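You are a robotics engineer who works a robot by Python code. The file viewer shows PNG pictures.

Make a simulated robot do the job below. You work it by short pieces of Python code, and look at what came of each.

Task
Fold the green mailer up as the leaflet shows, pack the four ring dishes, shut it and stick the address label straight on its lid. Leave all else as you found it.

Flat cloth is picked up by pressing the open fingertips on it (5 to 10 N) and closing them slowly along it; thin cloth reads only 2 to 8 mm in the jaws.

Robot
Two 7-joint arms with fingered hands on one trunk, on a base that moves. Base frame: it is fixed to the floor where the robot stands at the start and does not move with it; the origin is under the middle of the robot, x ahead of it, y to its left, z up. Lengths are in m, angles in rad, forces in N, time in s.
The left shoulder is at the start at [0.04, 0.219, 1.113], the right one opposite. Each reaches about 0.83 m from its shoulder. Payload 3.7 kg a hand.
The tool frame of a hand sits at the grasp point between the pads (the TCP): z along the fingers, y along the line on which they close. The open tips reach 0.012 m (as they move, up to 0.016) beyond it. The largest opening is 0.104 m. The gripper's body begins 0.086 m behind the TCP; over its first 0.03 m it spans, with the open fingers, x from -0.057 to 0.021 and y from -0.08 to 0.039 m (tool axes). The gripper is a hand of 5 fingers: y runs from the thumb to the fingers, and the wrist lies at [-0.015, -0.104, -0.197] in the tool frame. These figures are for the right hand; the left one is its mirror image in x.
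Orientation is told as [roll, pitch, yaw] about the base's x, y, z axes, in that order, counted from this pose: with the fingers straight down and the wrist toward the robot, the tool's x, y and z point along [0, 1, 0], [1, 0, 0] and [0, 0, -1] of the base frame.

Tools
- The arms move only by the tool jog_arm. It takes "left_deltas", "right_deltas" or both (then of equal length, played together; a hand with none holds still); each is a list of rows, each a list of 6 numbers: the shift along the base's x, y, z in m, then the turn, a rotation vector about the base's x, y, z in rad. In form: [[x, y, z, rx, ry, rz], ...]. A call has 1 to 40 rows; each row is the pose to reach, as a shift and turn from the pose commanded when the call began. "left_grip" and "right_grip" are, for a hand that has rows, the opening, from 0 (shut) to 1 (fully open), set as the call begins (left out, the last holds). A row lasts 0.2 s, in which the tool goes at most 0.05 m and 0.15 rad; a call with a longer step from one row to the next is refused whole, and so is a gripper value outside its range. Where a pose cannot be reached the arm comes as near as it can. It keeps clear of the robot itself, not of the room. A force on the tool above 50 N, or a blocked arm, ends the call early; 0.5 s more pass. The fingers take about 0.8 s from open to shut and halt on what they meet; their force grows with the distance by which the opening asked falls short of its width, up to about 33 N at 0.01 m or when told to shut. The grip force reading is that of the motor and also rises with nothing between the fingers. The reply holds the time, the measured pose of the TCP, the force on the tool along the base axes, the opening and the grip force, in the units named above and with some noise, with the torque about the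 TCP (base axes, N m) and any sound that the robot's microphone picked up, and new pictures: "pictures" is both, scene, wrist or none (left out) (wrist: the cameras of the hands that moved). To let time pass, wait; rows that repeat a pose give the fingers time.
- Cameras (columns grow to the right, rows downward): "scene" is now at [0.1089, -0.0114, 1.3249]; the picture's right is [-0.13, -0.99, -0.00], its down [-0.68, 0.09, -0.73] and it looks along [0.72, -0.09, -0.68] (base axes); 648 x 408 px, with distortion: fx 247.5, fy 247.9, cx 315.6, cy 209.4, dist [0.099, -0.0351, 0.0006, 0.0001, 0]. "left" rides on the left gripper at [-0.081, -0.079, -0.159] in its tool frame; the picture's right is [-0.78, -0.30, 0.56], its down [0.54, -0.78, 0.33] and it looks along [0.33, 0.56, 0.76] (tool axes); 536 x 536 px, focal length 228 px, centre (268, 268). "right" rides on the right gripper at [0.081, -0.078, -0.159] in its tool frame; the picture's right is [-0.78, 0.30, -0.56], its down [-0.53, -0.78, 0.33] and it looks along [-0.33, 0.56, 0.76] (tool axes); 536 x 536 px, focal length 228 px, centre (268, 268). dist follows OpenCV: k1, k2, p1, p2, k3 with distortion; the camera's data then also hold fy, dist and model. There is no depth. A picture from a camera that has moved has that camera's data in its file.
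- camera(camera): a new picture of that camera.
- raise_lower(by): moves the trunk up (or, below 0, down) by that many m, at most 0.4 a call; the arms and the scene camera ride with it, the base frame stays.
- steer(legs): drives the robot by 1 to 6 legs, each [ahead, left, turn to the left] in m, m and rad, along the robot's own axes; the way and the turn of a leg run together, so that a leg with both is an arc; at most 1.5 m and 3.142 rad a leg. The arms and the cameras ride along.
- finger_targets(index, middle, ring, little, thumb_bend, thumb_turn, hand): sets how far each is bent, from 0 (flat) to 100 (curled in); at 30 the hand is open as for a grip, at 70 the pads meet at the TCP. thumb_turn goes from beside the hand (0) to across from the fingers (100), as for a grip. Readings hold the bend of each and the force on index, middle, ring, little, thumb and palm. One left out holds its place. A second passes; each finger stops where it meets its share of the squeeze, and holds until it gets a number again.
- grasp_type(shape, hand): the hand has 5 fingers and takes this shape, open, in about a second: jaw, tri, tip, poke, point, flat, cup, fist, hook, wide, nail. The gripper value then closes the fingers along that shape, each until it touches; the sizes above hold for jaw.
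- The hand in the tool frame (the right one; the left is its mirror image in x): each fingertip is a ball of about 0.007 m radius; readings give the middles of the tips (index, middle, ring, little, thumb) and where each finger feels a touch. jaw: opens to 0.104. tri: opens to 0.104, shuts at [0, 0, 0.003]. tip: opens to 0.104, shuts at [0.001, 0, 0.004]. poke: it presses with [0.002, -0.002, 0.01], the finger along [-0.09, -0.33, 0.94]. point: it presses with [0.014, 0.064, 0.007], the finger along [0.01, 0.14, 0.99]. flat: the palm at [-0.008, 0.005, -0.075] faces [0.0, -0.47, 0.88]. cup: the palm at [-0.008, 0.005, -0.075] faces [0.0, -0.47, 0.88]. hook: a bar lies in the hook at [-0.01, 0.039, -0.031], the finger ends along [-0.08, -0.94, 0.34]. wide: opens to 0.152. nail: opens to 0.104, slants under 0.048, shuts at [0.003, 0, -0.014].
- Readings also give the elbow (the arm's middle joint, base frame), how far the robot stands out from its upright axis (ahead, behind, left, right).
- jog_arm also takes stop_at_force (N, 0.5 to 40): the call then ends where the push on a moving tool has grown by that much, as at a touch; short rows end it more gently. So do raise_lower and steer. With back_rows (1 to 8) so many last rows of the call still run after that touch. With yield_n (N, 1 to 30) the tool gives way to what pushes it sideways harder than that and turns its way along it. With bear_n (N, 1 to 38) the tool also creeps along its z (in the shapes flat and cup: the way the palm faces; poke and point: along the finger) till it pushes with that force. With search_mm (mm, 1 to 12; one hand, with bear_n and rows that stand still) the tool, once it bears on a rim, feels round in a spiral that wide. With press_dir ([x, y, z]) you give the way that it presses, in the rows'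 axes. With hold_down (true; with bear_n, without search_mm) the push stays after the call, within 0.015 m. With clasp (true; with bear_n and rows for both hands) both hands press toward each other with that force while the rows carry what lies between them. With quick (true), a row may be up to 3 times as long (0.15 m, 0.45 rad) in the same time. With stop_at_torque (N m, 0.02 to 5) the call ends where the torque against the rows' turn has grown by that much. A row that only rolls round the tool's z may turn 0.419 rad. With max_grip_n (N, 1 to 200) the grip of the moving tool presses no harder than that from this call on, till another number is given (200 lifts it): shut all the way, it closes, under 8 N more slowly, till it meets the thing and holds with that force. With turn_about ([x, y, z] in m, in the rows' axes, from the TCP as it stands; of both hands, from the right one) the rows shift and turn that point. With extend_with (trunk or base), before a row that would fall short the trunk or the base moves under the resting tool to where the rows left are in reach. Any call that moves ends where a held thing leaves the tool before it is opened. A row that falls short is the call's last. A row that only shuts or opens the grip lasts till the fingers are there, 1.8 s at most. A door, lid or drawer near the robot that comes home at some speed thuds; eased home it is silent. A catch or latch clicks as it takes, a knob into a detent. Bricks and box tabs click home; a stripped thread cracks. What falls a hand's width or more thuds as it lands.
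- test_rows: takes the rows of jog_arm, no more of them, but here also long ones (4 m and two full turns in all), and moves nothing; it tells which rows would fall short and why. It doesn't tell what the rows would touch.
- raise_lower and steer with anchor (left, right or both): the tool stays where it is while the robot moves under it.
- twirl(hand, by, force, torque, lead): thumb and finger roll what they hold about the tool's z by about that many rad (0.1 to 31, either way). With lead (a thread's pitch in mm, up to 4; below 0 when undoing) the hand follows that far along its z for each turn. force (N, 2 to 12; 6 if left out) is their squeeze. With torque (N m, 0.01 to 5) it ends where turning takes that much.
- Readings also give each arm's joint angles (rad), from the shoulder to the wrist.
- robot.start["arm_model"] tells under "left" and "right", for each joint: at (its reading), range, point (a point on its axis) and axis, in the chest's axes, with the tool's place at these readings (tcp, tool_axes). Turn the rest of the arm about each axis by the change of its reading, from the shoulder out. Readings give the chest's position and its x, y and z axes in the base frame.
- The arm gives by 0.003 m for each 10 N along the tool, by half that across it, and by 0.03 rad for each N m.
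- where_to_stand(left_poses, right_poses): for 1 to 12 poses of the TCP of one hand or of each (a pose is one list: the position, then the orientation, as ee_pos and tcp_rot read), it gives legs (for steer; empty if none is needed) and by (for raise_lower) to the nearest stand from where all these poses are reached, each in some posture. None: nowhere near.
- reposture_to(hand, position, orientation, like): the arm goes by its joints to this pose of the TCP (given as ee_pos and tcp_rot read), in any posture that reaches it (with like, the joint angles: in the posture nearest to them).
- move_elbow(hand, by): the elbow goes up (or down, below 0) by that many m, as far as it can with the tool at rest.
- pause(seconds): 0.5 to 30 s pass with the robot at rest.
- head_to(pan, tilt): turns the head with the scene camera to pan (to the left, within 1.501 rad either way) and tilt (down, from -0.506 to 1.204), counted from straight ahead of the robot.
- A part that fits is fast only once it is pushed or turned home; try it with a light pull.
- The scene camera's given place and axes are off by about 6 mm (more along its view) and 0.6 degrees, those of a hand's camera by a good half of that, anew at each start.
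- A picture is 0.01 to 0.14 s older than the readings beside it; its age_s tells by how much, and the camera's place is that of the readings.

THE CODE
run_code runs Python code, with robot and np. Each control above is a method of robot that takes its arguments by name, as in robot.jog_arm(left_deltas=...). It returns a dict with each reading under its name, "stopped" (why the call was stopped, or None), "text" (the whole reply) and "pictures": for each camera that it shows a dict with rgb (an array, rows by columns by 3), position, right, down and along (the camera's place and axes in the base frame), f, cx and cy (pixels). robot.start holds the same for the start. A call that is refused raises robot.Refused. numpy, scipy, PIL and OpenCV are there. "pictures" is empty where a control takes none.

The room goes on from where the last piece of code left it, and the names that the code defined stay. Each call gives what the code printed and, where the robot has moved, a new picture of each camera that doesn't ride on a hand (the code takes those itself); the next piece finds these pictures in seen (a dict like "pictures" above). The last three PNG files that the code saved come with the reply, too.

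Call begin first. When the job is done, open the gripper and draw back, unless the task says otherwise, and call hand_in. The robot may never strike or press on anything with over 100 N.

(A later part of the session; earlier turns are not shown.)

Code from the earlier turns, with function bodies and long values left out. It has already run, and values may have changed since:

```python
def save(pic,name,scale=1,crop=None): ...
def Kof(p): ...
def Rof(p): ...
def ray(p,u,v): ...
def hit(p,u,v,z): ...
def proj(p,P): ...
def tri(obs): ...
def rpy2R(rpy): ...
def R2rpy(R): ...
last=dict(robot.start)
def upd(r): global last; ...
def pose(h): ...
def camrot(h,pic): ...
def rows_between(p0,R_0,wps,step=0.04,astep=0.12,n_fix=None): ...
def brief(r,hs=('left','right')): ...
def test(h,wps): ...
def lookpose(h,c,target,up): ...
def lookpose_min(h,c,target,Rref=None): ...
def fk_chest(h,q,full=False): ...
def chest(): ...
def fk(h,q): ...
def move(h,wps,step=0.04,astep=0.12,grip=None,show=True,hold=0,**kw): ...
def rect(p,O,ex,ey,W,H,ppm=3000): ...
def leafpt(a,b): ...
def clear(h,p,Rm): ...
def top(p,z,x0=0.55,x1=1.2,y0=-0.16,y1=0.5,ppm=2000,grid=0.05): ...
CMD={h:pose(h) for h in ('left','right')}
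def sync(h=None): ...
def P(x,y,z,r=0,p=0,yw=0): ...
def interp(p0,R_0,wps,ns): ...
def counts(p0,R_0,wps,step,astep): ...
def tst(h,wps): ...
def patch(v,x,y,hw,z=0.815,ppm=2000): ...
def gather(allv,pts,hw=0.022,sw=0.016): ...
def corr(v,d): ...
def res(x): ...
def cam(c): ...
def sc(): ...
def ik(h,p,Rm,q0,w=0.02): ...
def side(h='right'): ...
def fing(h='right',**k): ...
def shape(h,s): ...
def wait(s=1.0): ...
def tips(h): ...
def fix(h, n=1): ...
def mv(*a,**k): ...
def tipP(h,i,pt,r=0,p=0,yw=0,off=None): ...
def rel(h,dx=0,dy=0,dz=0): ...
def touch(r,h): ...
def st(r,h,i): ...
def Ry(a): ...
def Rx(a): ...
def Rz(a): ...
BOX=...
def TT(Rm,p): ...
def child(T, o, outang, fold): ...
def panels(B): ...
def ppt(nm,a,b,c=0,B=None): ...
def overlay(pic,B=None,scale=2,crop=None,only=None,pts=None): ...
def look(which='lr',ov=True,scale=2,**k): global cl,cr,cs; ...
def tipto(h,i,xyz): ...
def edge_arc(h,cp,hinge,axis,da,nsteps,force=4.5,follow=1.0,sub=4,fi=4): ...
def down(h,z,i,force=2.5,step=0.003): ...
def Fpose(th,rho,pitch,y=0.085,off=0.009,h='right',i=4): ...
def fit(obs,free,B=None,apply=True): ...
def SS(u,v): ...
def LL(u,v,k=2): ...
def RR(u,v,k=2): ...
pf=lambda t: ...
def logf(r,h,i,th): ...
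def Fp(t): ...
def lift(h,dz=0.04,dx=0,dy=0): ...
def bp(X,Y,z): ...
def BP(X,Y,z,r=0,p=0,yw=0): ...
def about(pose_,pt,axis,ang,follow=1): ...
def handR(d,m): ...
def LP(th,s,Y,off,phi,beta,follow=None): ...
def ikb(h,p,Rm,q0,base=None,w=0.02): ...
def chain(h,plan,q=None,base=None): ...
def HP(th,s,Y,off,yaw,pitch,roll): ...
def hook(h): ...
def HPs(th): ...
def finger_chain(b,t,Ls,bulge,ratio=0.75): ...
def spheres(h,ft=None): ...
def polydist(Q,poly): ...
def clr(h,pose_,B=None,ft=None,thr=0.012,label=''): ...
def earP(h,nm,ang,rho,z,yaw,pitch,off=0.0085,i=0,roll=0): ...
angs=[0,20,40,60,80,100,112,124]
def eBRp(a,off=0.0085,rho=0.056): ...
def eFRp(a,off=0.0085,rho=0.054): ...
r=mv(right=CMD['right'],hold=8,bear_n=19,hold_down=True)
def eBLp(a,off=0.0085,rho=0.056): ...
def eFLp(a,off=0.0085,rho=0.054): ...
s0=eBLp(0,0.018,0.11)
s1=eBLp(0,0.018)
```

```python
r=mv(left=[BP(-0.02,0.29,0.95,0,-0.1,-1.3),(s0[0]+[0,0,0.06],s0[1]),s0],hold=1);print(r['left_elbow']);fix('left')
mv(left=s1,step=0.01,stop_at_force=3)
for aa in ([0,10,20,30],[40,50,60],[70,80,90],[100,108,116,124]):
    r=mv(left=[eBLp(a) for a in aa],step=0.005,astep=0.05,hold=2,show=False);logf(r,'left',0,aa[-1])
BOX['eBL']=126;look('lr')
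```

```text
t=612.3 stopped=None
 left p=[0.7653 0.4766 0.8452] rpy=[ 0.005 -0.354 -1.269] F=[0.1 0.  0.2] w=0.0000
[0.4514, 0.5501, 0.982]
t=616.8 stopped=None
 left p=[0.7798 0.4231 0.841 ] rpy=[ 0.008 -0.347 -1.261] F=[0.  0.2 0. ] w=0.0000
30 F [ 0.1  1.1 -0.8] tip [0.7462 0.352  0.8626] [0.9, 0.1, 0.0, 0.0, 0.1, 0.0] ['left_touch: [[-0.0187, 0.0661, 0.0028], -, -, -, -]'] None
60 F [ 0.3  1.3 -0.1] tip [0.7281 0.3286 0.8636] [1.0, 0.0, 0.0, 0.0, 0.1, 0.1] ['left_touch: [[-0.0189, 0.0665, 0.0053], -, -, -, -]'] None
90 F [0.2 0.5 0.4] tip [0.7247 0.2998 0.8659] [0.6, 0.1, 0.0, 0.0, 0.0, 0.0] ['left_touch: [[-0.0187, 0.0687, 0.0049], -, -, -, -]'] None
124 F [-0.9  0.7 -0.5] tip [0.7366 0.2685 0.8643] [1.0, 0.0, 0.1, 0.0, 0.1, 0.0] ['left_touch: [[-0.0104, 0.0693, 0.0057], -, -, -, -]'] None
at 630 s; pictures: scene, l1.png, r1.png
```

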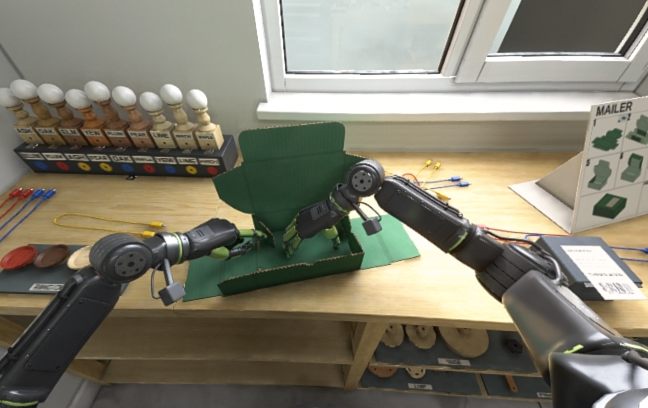

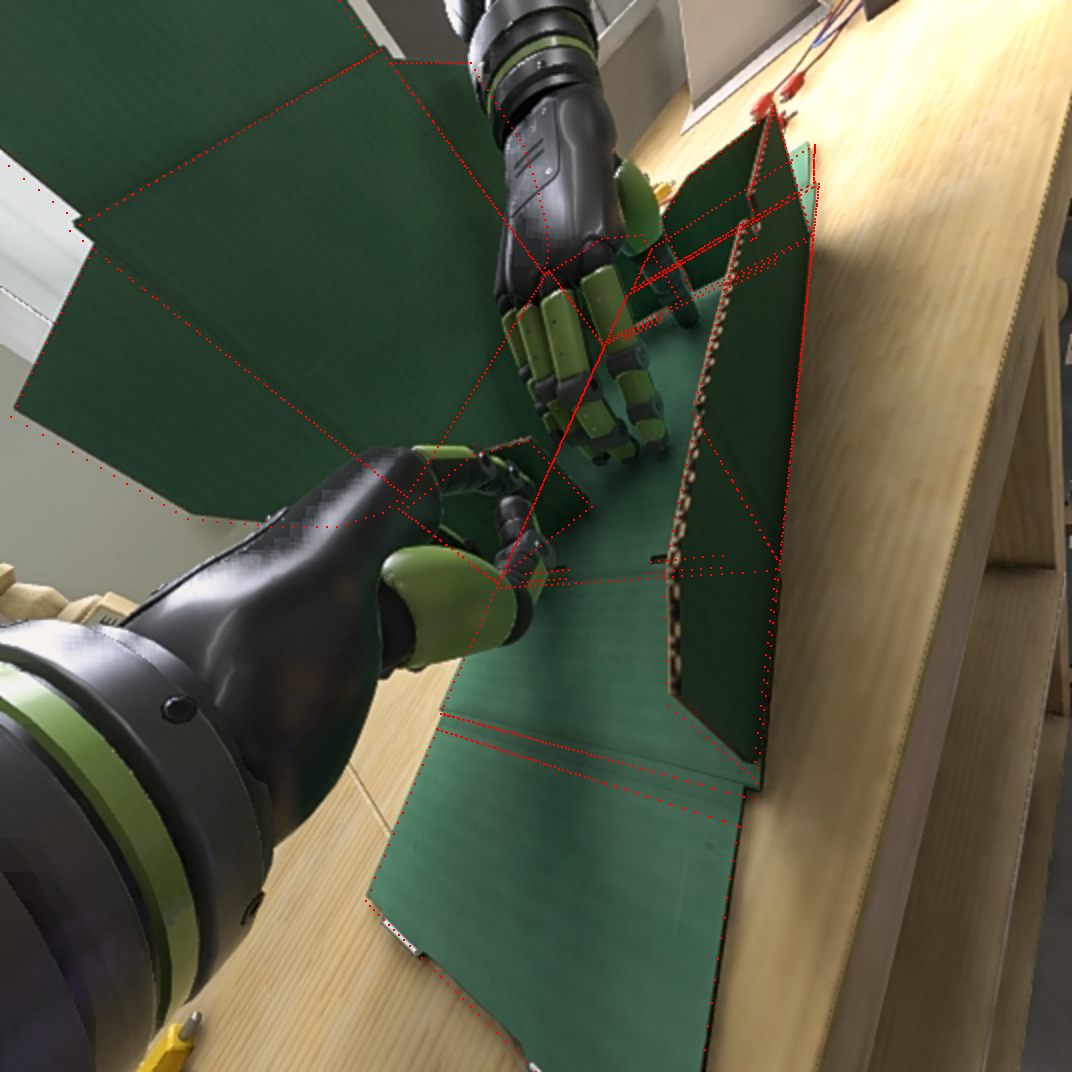

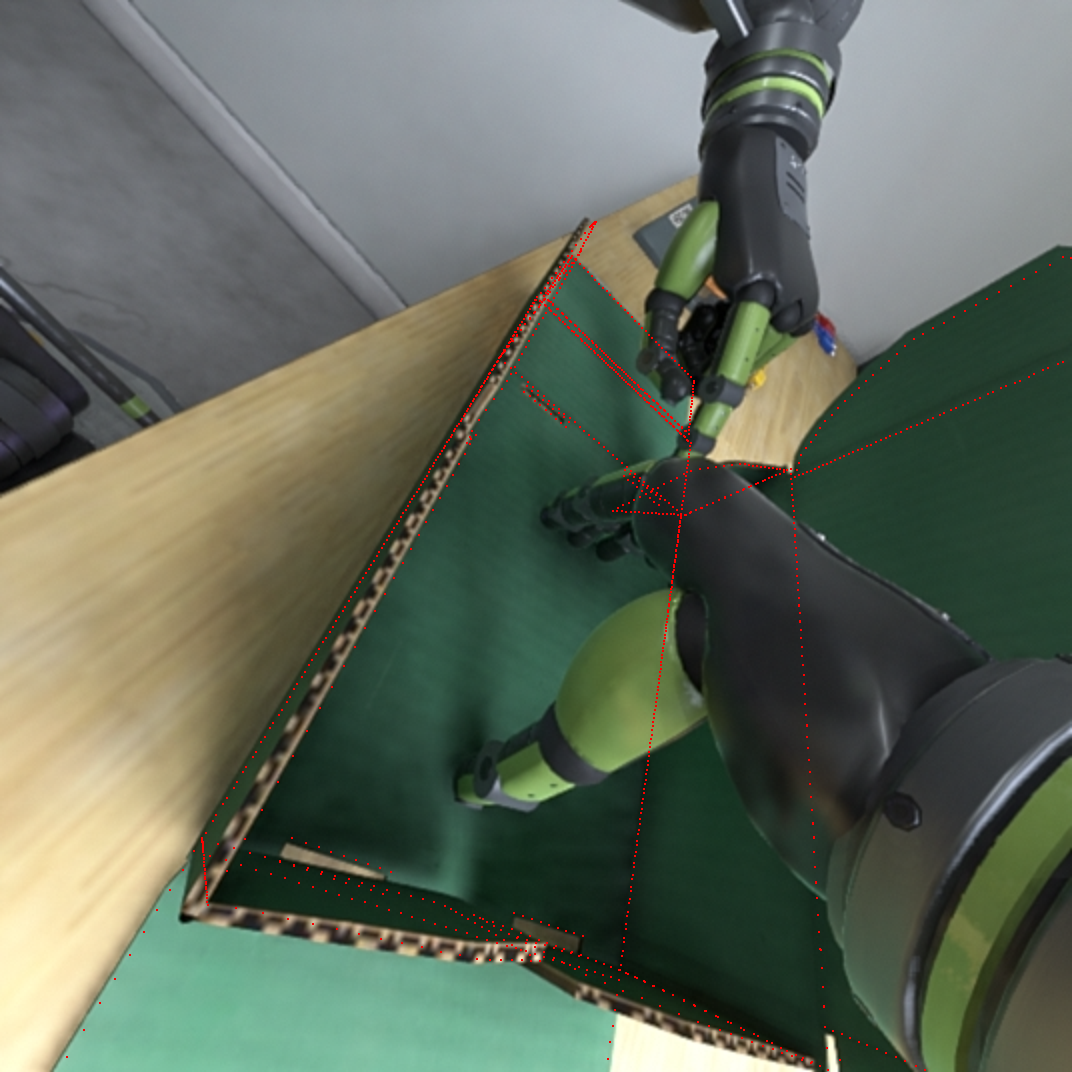

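```python
mv(left=eBLp(126),step=0.005,hold=4,show=False)
mv(left=[eBLp(a) for a in (112,100,90,80)],step=0.008,astep=0.06,show=False)
mv(left=[rel('left',0,0.02,0.0),rel('left',-0.015,0.03,0.08)],step=0.02,show=False)
BOX['eBL']=92
for a in (0,60,128): clr('left',eFLp(a),dict(BOX,eFL=a),label=a)
s1=eFLp(0,0.02);s0=(s1[0]+[0,0,0.075],s1[1])
tst('left',[s0,s1]+[eFLp(a) for a in angs])
mv(left=s0,hold=1,show=False);fix('left');mv(left=s1,step=0.01,stop_at_force=3)
for aa in ([0,10,20],[30,40,50],[60,70,80],[90,100,110],[118,127]):
    r=mv(left=[eFLp(a) for a in aa],step=0.005,astep=0.05,hold=2,show=False);logf(r,'left',0,aa[-1])
BOX['eFL']=126;look('lr')
```

```text
0 ['eFL-idx2 -3', 'eFL-idx3 -2']
60 ['eFL-idx2 -3', 'eFL-idx3 -2']
128 ['eFL-idx2 -1', 'eFL-idx3 -0']
every row is in reach
t=644.5 stopped=None
 left p=[0.5808 0.3758 0.8721] rpy=[-0.004  0.049 -1.116] F=[0.  0.4 0.2] w=0.0962
20 F [-1.6  0.5 -0.4] tip [0.6259 0.3178 0.8713] [1.1, 0.0, 0.0, 0.1, 0.1, 0.0] ['left_touch: [[-0.0074, 0.0662, -0.0001], -, -, -, -]'] None
50 F [-0.5  0.9 -0.6] tip [0.6533 0.315  0.8712] [1.1, 0.0, 0.1, 0.1, 0.0, 0.1] ['left_touch: [[-0.0105, 0.0699, -0.0035], -, -, -, -]'] None
80 F [-0.3  0.9  0.5] tip [0.6742 0.296  0.8718] [0.8, 0.0, 0.0, 0.1, 0.1, 0.1] ['left_touch: [[-0.0099, 0.0702, -0.0043], -, -, -, -]'] None
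110 F [ 0.  -0.1  0. ] tip [0.6835 0.269  0.8725] [0.8, 0.0, 0.0, 0.0, 0.1, 0.0] ['left_touch: [[-0.0195, 0.0678, -0.0024], -, -, -, -]'] None
127 F [0.2 1.5 0.9] tip [0.6825 0.2516 0.8711] [1.0, 0.0, 0.0, 0.0, 0.0, 0.1] ['left_touch: [[-0.0194, 0.0674, -0.0031], -, -, -, -]'] None
at 658 s; pictures: scene, l1.png, r1.png
```

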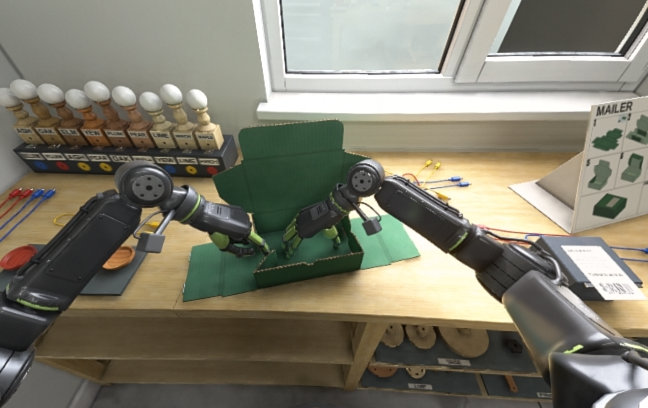

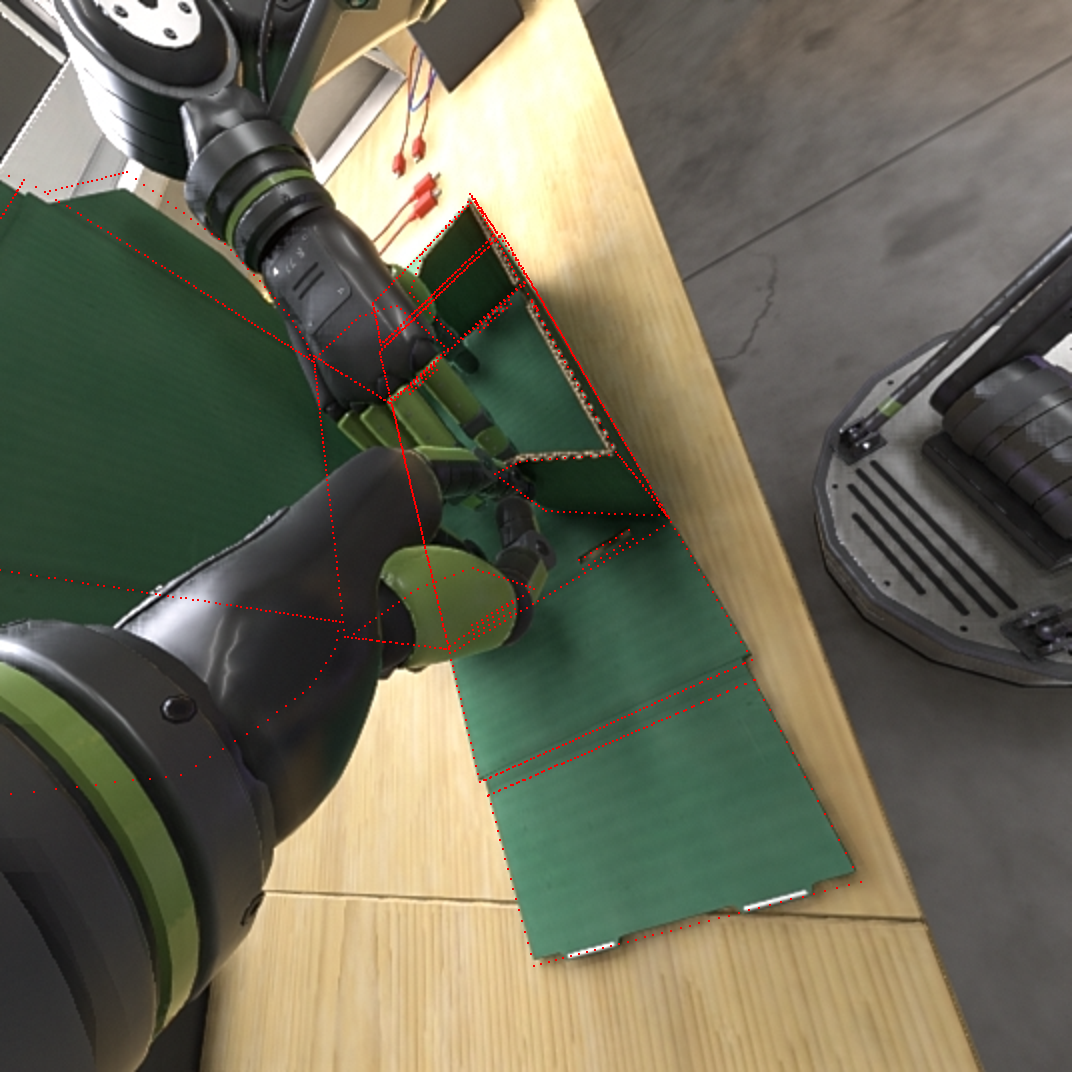

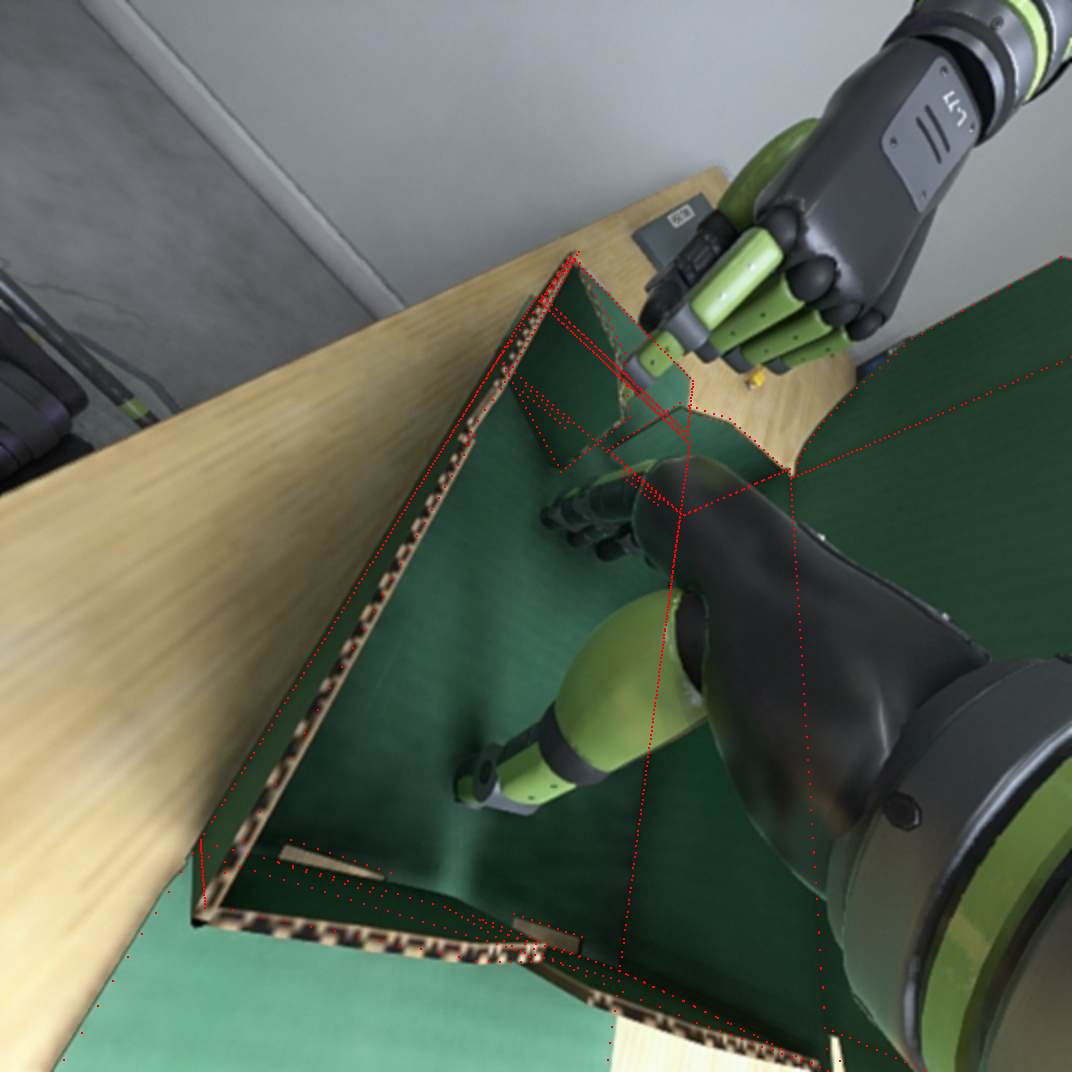

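```python
mv(left=eFLp(128),step=0.005,hold=3,show=False)
mv(left=[eFLp(a) for a in (118,106,94,80)],step=0.008,astep=0.06,show=False)
mv(left=[rel('left',0,0.01,0.0),rel('left',0,0.03,0.09)],step=0.02,show=False)
BOX['eFL']=92
lift('right',0.12)
mv(right=BP(-0.05,-0.12,0.98,0,0.1,0.8),left=BP(-0.04,0.24,0.98,0,0.2,-0.9),hold=1,show=False)
r=upd(robot.steer(legs=[[-0.115,0.045,-0.04]]));sync();print(r['robot x, y, heading'])
shape('right','tri');shape('left','jaw')
mv(right=BP(-0.077,-0.045,0.95,0,0,0),left=BP(-0.04,0.24,0.98,0,0.2,-0.9),rg=0.4,hold=2,show=False);fix('right')
look('lrs')
```

```text
[0.1428, 0.1449, 0.209]
right tri [[0.0073, 0.0578, 0.0027], [-0.0089, 0.0594, 0.0046], [-0.0244, -0.0067, -0.0525], [-0.0375, -0.0087, -0.0562], [0.0001, -0.0589, 0.0014]] [31.0, 30.0, 93.0, 93.0, 30.0, 97.0]
left jaw [[-0.0067, 0.0589, 0.002], [0.0118, 0.0554, 0.0045], [0.0267, 0.0481, 0.0022], [0.0436, 0.0466, -0.0141], [-0.0013, -0.0558, 0.0011]] [31.0, 33.0, 38.0, 41.0, 36.0, 97.0]
at 677 s; pictures: scene, l1.png, r1.png, s1.png
```

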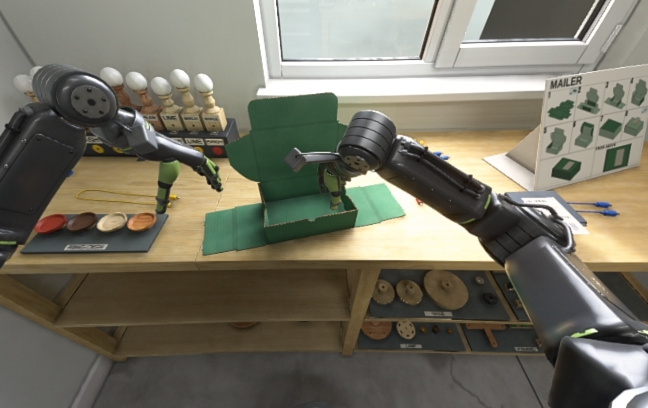

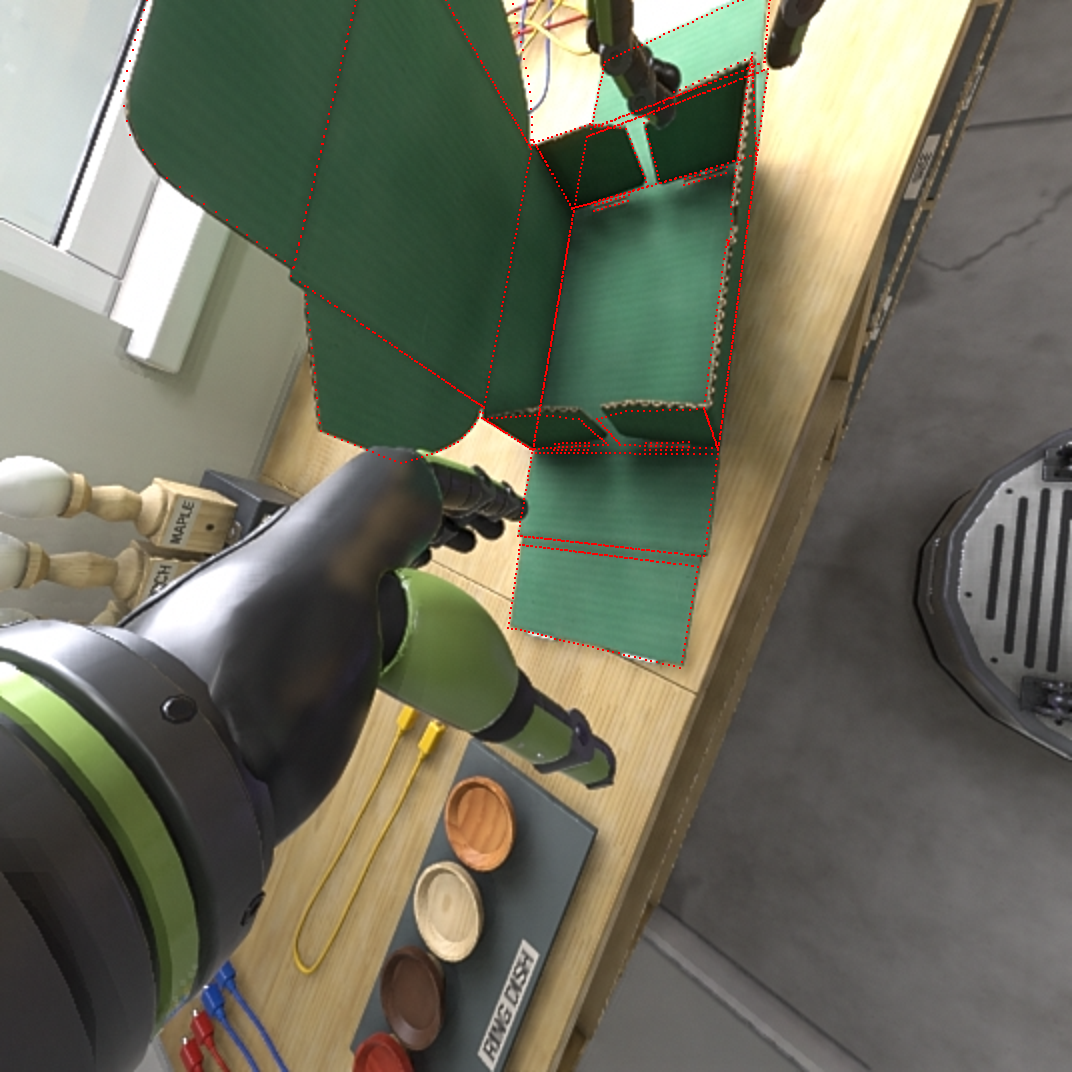

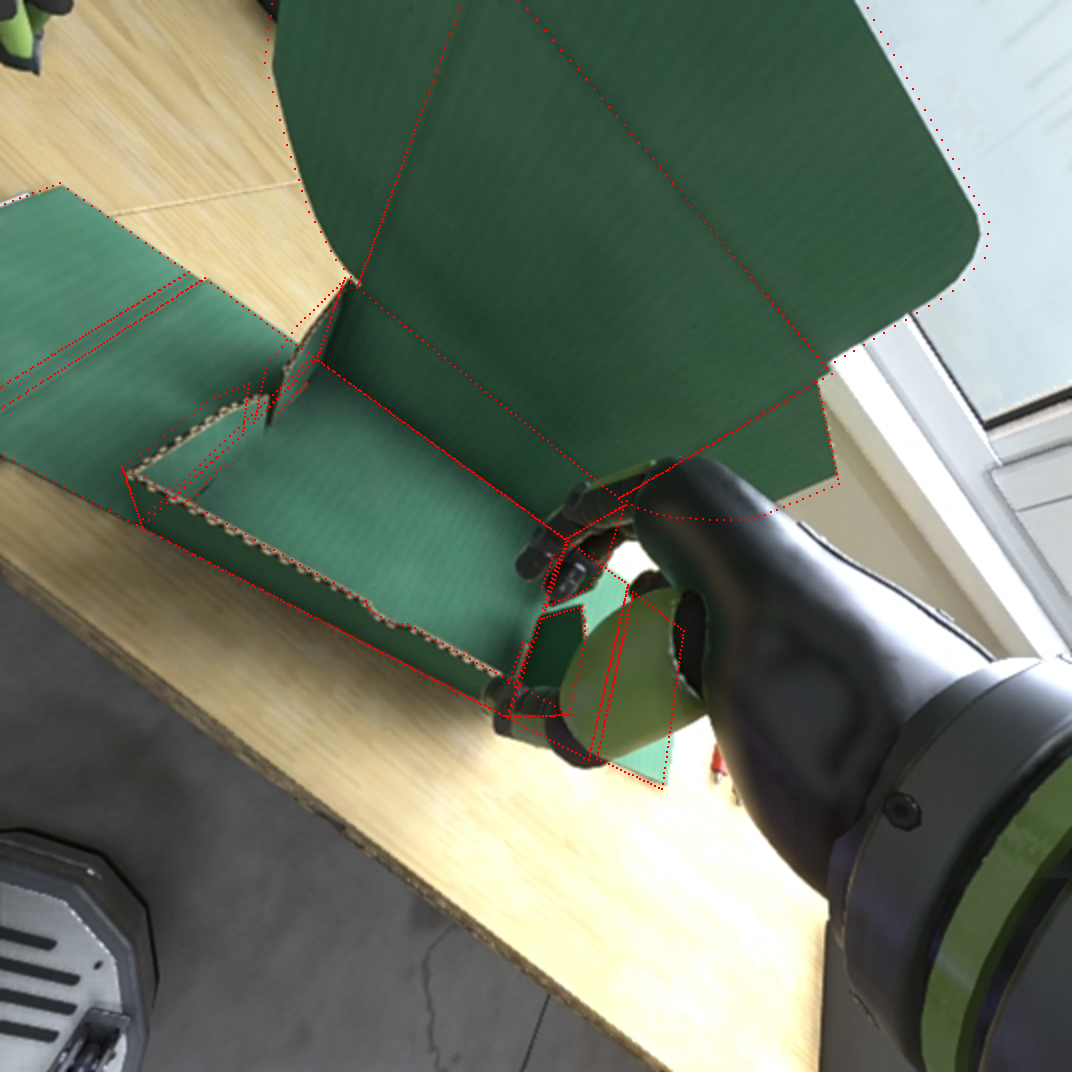

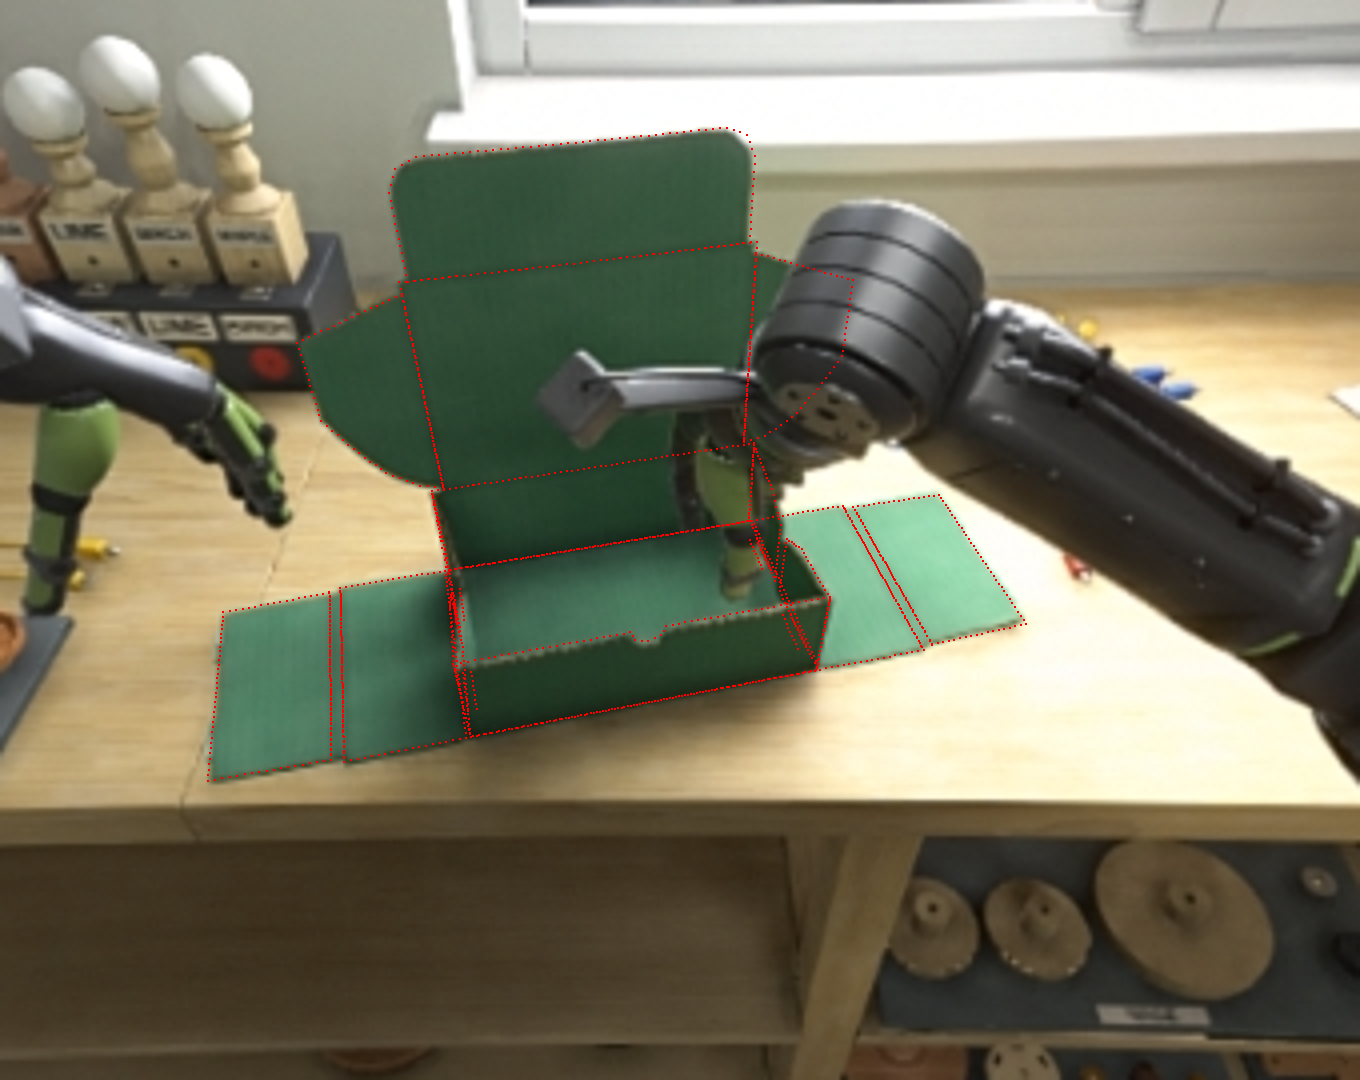

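```python
BOX.update(eFL=95,eBL=95,y=0.1745,F=89)
def movebox(x,y,yaw,h='right',Y=-0.045,release=True):
    g=BP(-0.078,Y,0.872);mv(**{h:g},step=0.01,hold=1,show=False)
    r=mv(**{h:g,h[0]+'g':0},max_grip_n=12,hold=5,show=False);st(r,h,4)
    old=dict(BOX);wps=[]
    for k in (1/3,2/3,1):
        BOX.update(x=old['x']+(x-old['x'])*k,y=old['y']+(y-old['y'])*k,yaw=old['yaw']+(yaw-old['yaw'])*k);wps.append(BP(-0.078,Y,0.872))
    r=mv(**{h:wps},step=0.006,astep=0.03,hold=2);st(r,h,4)
    if release:
        mv(**{h:wps[-1],h[0]+'g':0.4},hold=4,show=False);mv(**{h:rel(h,0,0,0.08)},step=0.015,show=False,max_grip_n=200)
movebox(0.672,0.1745,0.238)
shape('right','jaw')
mv(right=BP(-0.012,-0.047,0.96,0,-0.025,1.57),rg=0.75,hold=3,show=False);fix('right')
look('lrs')
```

```text
tip [0.6562 0.1104 0.8676] [6.7, 5.5, 0.1, 0.0, 12.2, 0.0] ['right_touch: [[0.0098, -0.0031, 0.0036], [-0.0082, -0.0032, 0.0047], -, -, [0.0006, -0.0068, 0.0027]]']
t=684.9 stopped=None
 right p=[0.6097 0.1139 0.8712] rpy=[-0.002 -0.003  0.239] F=[0.9 0.2 1.9] w=0.0000
  tip [0.5985 0.112  0.8684] [8.1, 5.5, 0.0, 0.1, 12.8, 0.0] ['right_touch: [[0.0102, -0.0023, 0.0046], [-0.0086, -0.0028, 0.0051], -, -, [0.0013, -0.0046, 0.0029]]']
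right jaw [[0.006, 0.0575, 0.0032], [-0.0111, 0.0589, 0.004], [-0.028, 0.0513, 0.0013], [-0.044, 0.0471, -0.0147], [0.0007, -0.0595, 0.0016]] [31.0, 30.0, 37.0, 41.0, 35.0, 98.0]
at 694 s; pictures: scene, l1.png, r1.png, s1.png
```

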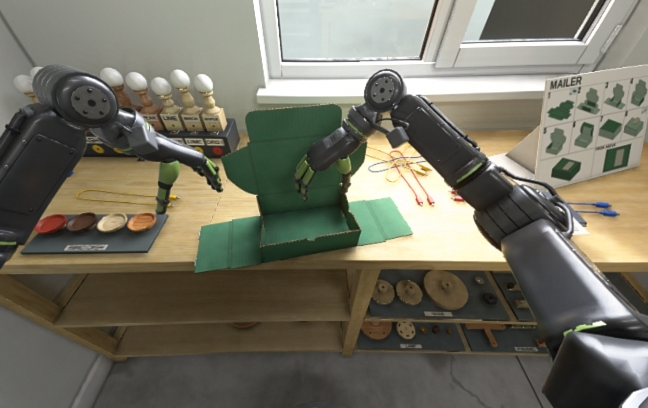

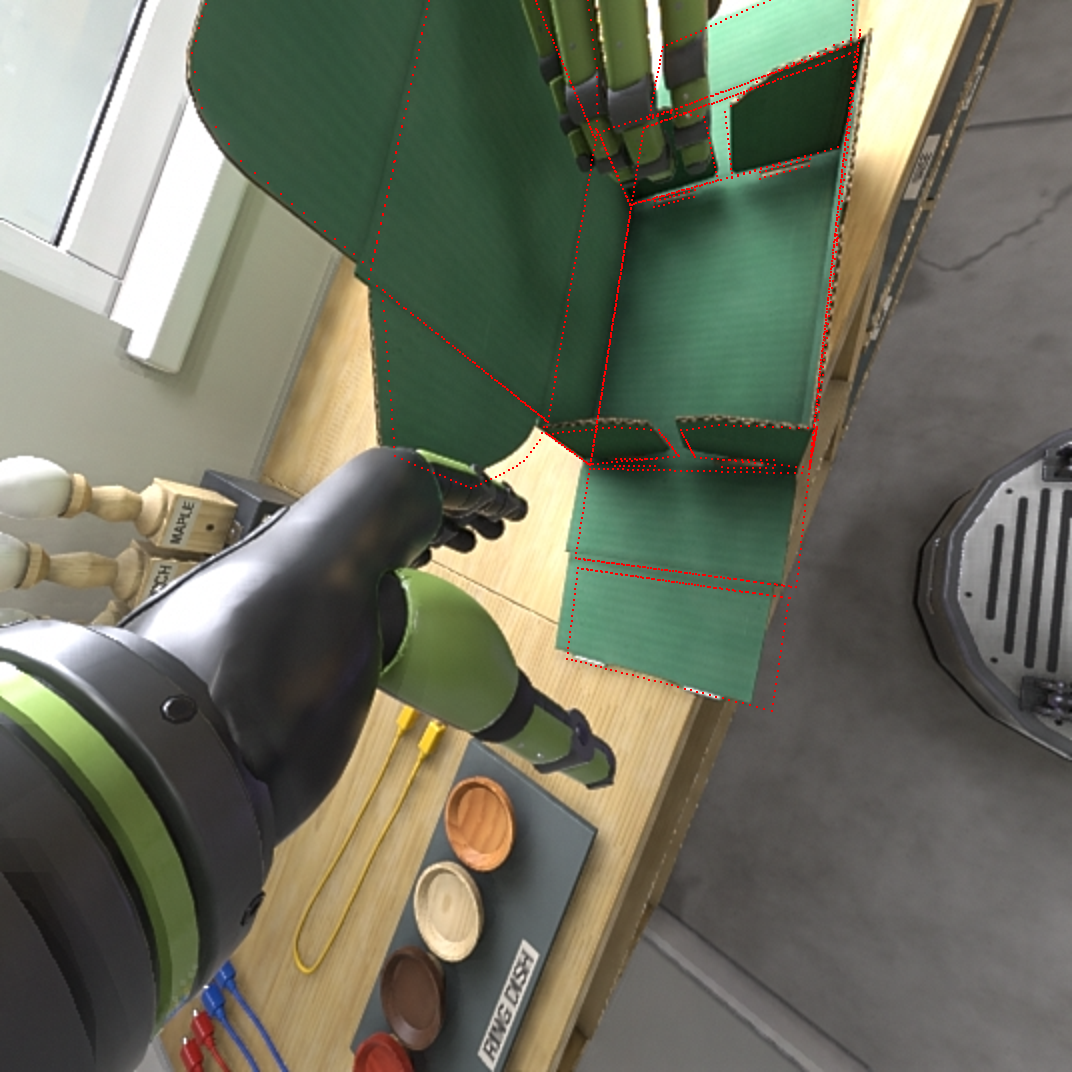

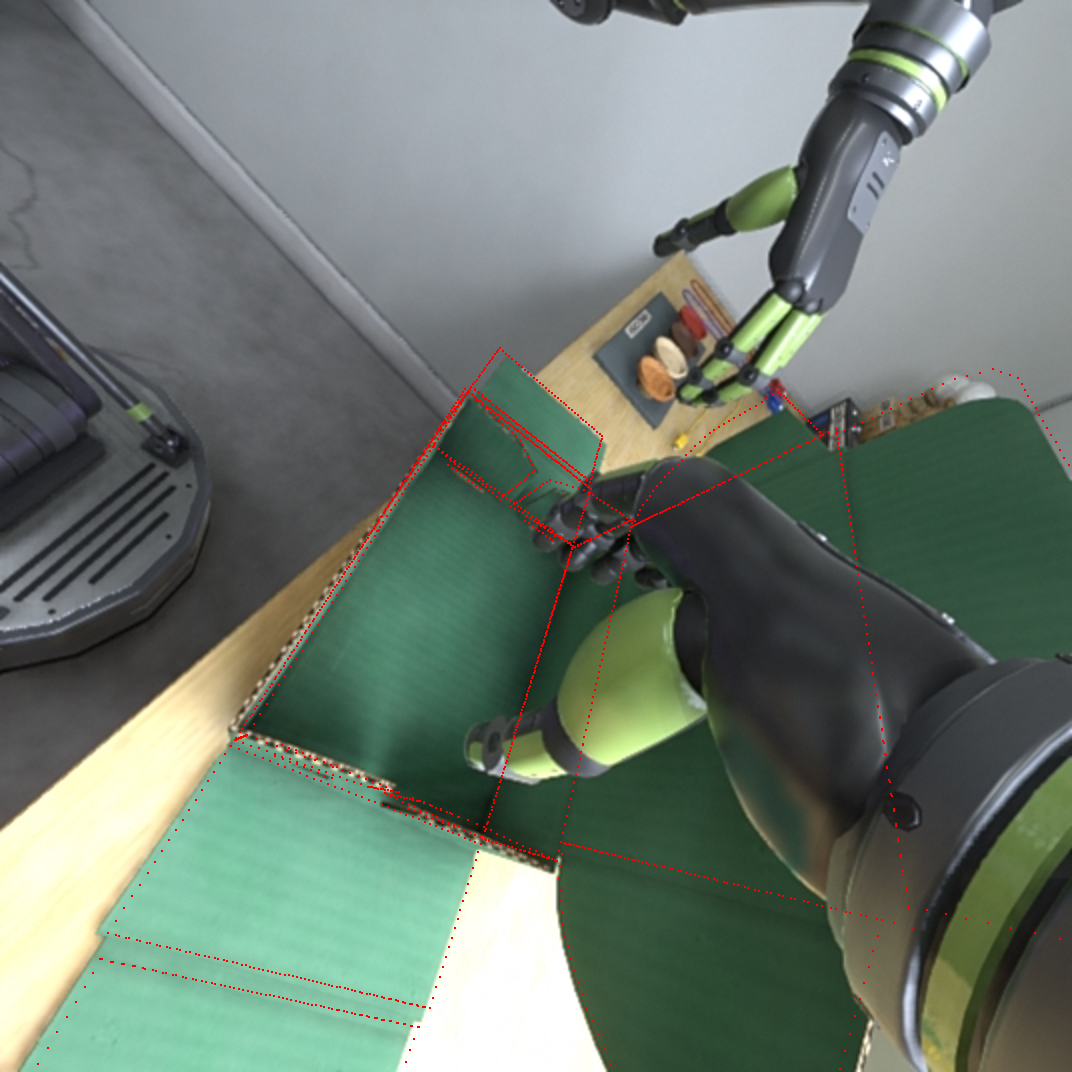

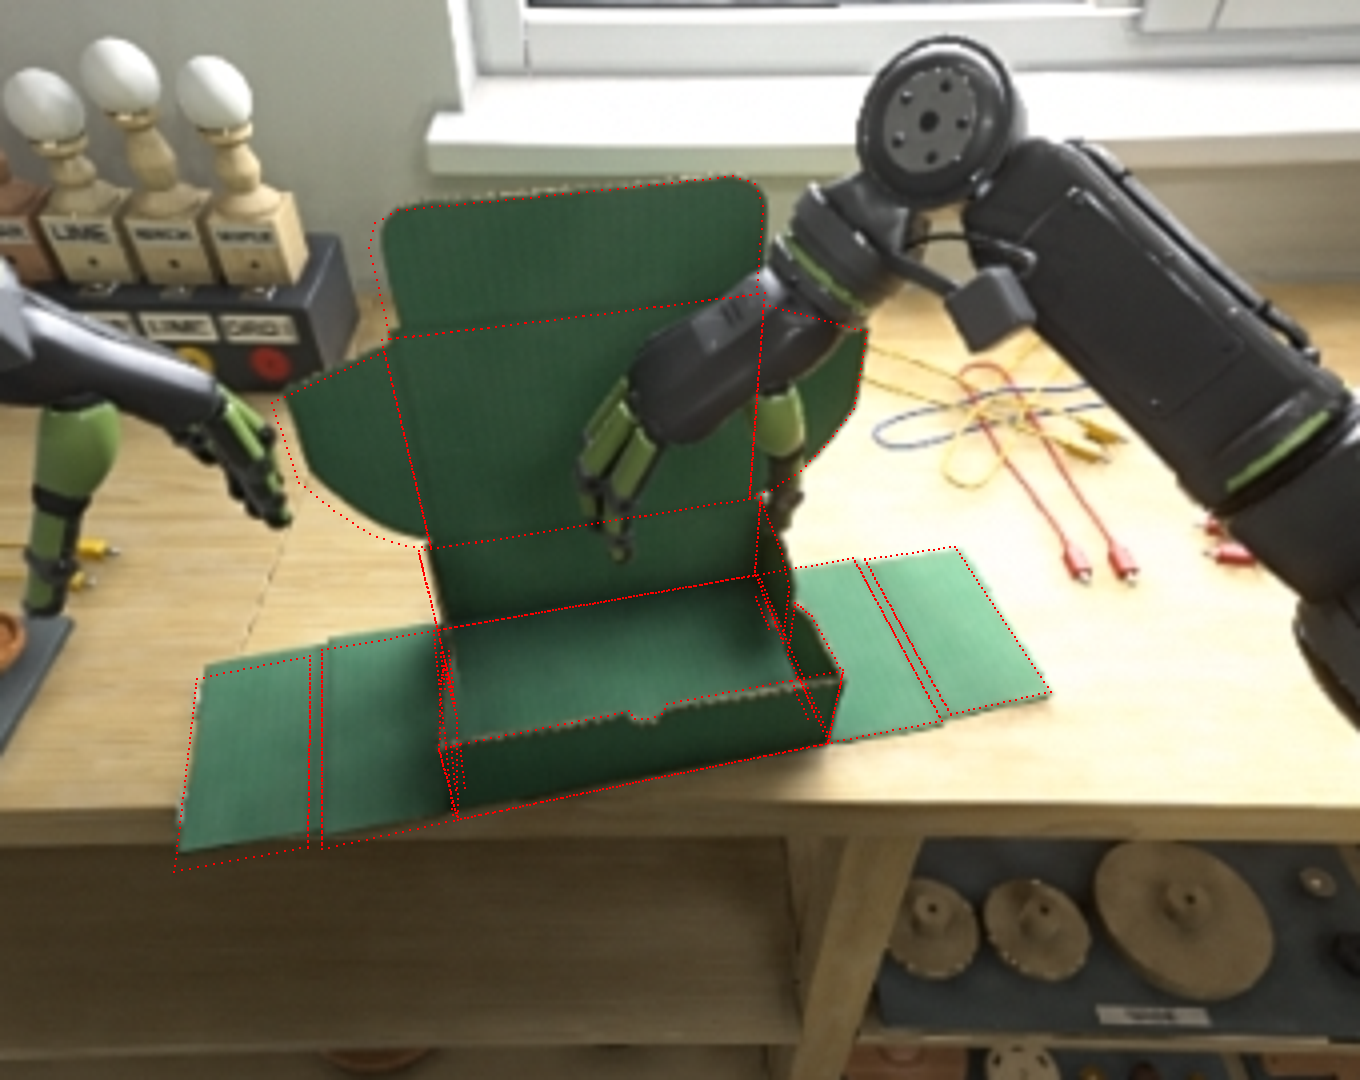

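```python
fit([SS(180,852)+('bL',.0705,.071),SS(204,666)+('bL',.0705,-.071),SS(1048,694)+('bR',.0705,-.071),SS(955,548)+('bR',.0705,.071),LL(750,701)+('bL',.0705,.071),LL(556,648)+('bL',.0705,-.071),RR(97,933)+('sR',.074,-.077),RR(603,443)+('bL',.0705,-.071)],['x','y','yaw'])
clr('right',BP(-0.012,-0.047,0.833,0,-0.025,1.57),thr=0.02)
mv(right=BP(-0.012,-0.047,0.86,0,-0.025,1.57),step=0.02,hold=2,show=False)
down('right',0.815,1,3)
r=mv(right=CMD['right'],hold=8,bear_n=19,hold_down=True);st(r,'right',4)
mv(left=CMD['left'],lg=0.75,hold=4,show=False);print(last['left_fingertips'])
def wingP(h,s,phi,rho,X,pitch,off=0.009,yaw=0,roll=0,i=4):
    k=h[0].upper();B=dict(BOX);B['s'+k]=s;B['a'+k]=B['b'+k]=phi/2
    c=ppt('b'+k,rho,-X if k=='L' else X,-off,B);Rm=Rz(BOX['yaw'])@rpy2R([roll,pitch,yaw])
    return (c-Rm@np.array(last[h+'_fingertips'][i]),Rm)
def WB(h,s,phi):
    k=h[0].upper();B=dict(BOX);B['s'+k]=s;B['a'+k]=B['b'+k]=phi/2;return B
path=[(0,0,0.05,-0.056,-1.35),(15,0,0.048,-0.052,-1.35),(30,0,0.045,-0.048,-1.3),(50,0,0.045,-0.045,-1.3),(70,0,0.045,-0.045,-1.3),(88,0,0.045,-0.045,-1.3),(90,30,0.05,-0.045,-1.3),(90,60,0.05,-0.045,-1.25),(90,90,0.05,-0.045,-1.2)]
for a in path: clr('left',wingP('left',*a),WB('left',*a[:2]),label=a)
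w0=wingP('left',0,0,0.05,-0.056,-1.35,0.022);pre=[wingP('left',0,0,0.07,-0.13,-0.3,-0.10),wingP('left',0,0,0.06,-0.125,-0.6,0.0),wingP('left',0,0,0.05,-0.115,-1.35,0.025),w0]
for w in pre: clr('left',w)
tst('left',pre+[wingP('left',*a) for a in path])
```

```text
{'x': np.float64(0.6755), 'y': np.float64(0.1722), 'yaw': np.float64(0.2086)} res [-0.4  0.6  0.7 -0.2  2.   0.8  2.3  0.5  1.3  1.5 -0.2  0.3  1.   0.5  2.7  1.1]
 ['base-th3 -1', 'base-idx3 -0', 'base-mid3 1', 'eFR-th2 3', 'eFR-th3 4', 'eFR-th1 6', 'eBR-th2 14', 'eBR-th3 15', 'eBR-th1 18', 'sR-th3 17', 'table-th3 2']
  tip [0.674  0.1709 0.8321] [0.1, 0.0, 0.0, 0.0, 0.7, 0.0] ['right_touch: [-, -, -, -, [0.0021, -0.0513, 0.01]]']
t=700.6 stopped=None
 right p=[0.6745 0.1242 0.8337] rpy=[-0.009 -0.014  1.775] F=[-2.  -0.6 17.7] w=0.0773
  tip [0.6845 0.077  0.8303] [0.1, 4.4, 0.1, 0.0, 14.5, 0.0] ['right_touch: [-, [-0.0082, 0.0471, 0.0118], -, -, [0.0038, -0.0537, 0.0094]]']
[[-0.0063, 0.0461, 0.0036], [0.0116, 0.046, 0.0044], [0.0271, 0.0474, 0.0007], [0.0427, 0.0432, -0.0125], [-0.0002, -0.0464, 0.0033]]
(0, 0, 0.05, -0.056, -1.35) ['bL-th3 -1', 'bL-th2 3', 'table-th3 8']
(15, 0, 0.048, -0.052, -1.35) ['bL-th3 -1', 'bL-th2 0']
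(30, 0, 0.045, -0.048, -1.3) ['bL-th2 -4', 'bL-th3 -3']
(50, 0, 0.045, -0.045, -1.3) ['bL-th2 -4', 'bL-th3 -4']
(70, 0, 0.045, -0.045, -1.3) ['bL-th2 -4', 'bL-th3 -3']
(88, 0, 0.045, -0.045, -1.3) ['bL-th2 -3', 'bL-th3 -3']
(90, 30, 0.05, -0.045, -1.3) ['bL-th2 -2', 'bL-th3 -1']
(90, 60, 0.05, -0.045, -1.25) ['bL-th3 0', 'bL-th2 1']
(90, 90, 0.05, -0.045, -1.2) ['F-th2 11', 'F-th3 12', 'bL-th3 0', 'bL-th2 4']
 []
 []
 []
 ['table-th3 8']
every row is in reach
at 703 s; pictures: scene
```

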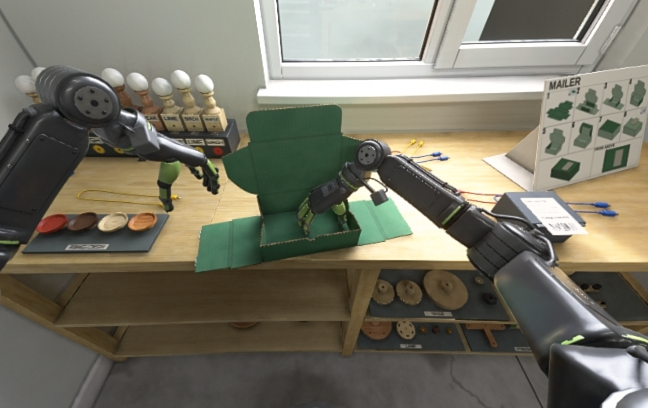

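```python
r=mv(left=pre[:3],hold=1);print(r['left_elbow']);fix('left')
r=mv(left=wingP('left',0,0,0.052,-0.058,-1.35,0.022),step=0.006,stop_at_force=3);st(r,'left',4)
path[0]=(0,0,0.052,-0.058,-1.35)
for a in path[:4]:
    r=mv(left=wingP('left',*a),step=0.004,hold=2,show=False);logf(r,'left',4,a[:2])
BOX.update(sL=46,aL=4,bL=4)
look('lrs')
```

```text
t=708.1 stopped=None
 left p=[0.5168 0.3943 0.8399] rpy=[-0.011 -1.348  0.228] F=[-0.5  0.2  0.2] w=0.0785
[0.1172, 0.5669, 0.8827]
t=712.0 stopped=None
 left p=[0.5735 0.4088 0.8466] rpy=[-0.014 -1.348  0.219] F=[-0.6 -0.8  0.4] w=0.0785
  tip [0.5667 0.407  0.8006] [0.0, 0.0, 0.1, 0.0, 0.0, 0.1] []
(0, 0) F [-0.2  0.6  0. ] tip [0.5664 0.4067 0.8138] [0.0, 0.0, 0.0, 0.0, 0.3, 0.0] [] None
(15, 0) F [-1.2 -0.1 -0.5] tip [0.5747 0.4026 0.8488] [0.0, 0.1, 0.1, 0.1, 1.3, 0.1] ['left_touch: [-, -, -, -, [-0.0028, -0.0423, -0.0183]]'] None
(30, 0) F [-0.4 -0.2 -1.2] tip [0.5801 0.3897 0.8779] [0.0, 0.0, 0.0, 0.1, 1.3, 0.0] ['left_touch: [-, -, -, -, [-0.0061, -0.0422, -0.0214]]'] None
(50, 0) F [ 0.9 -0.2  0.5] tip [0.5898 0.3653 0.9152] [0.0, 0.0, 0.0, 0.0, 0.9, 0.1] ['left_touch: [-, -, -, -, [-0.0078, -0.0444, -0.0246]]'] None
at 721 s; pictures: scene, l1.png, r1.png, s1.png
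```

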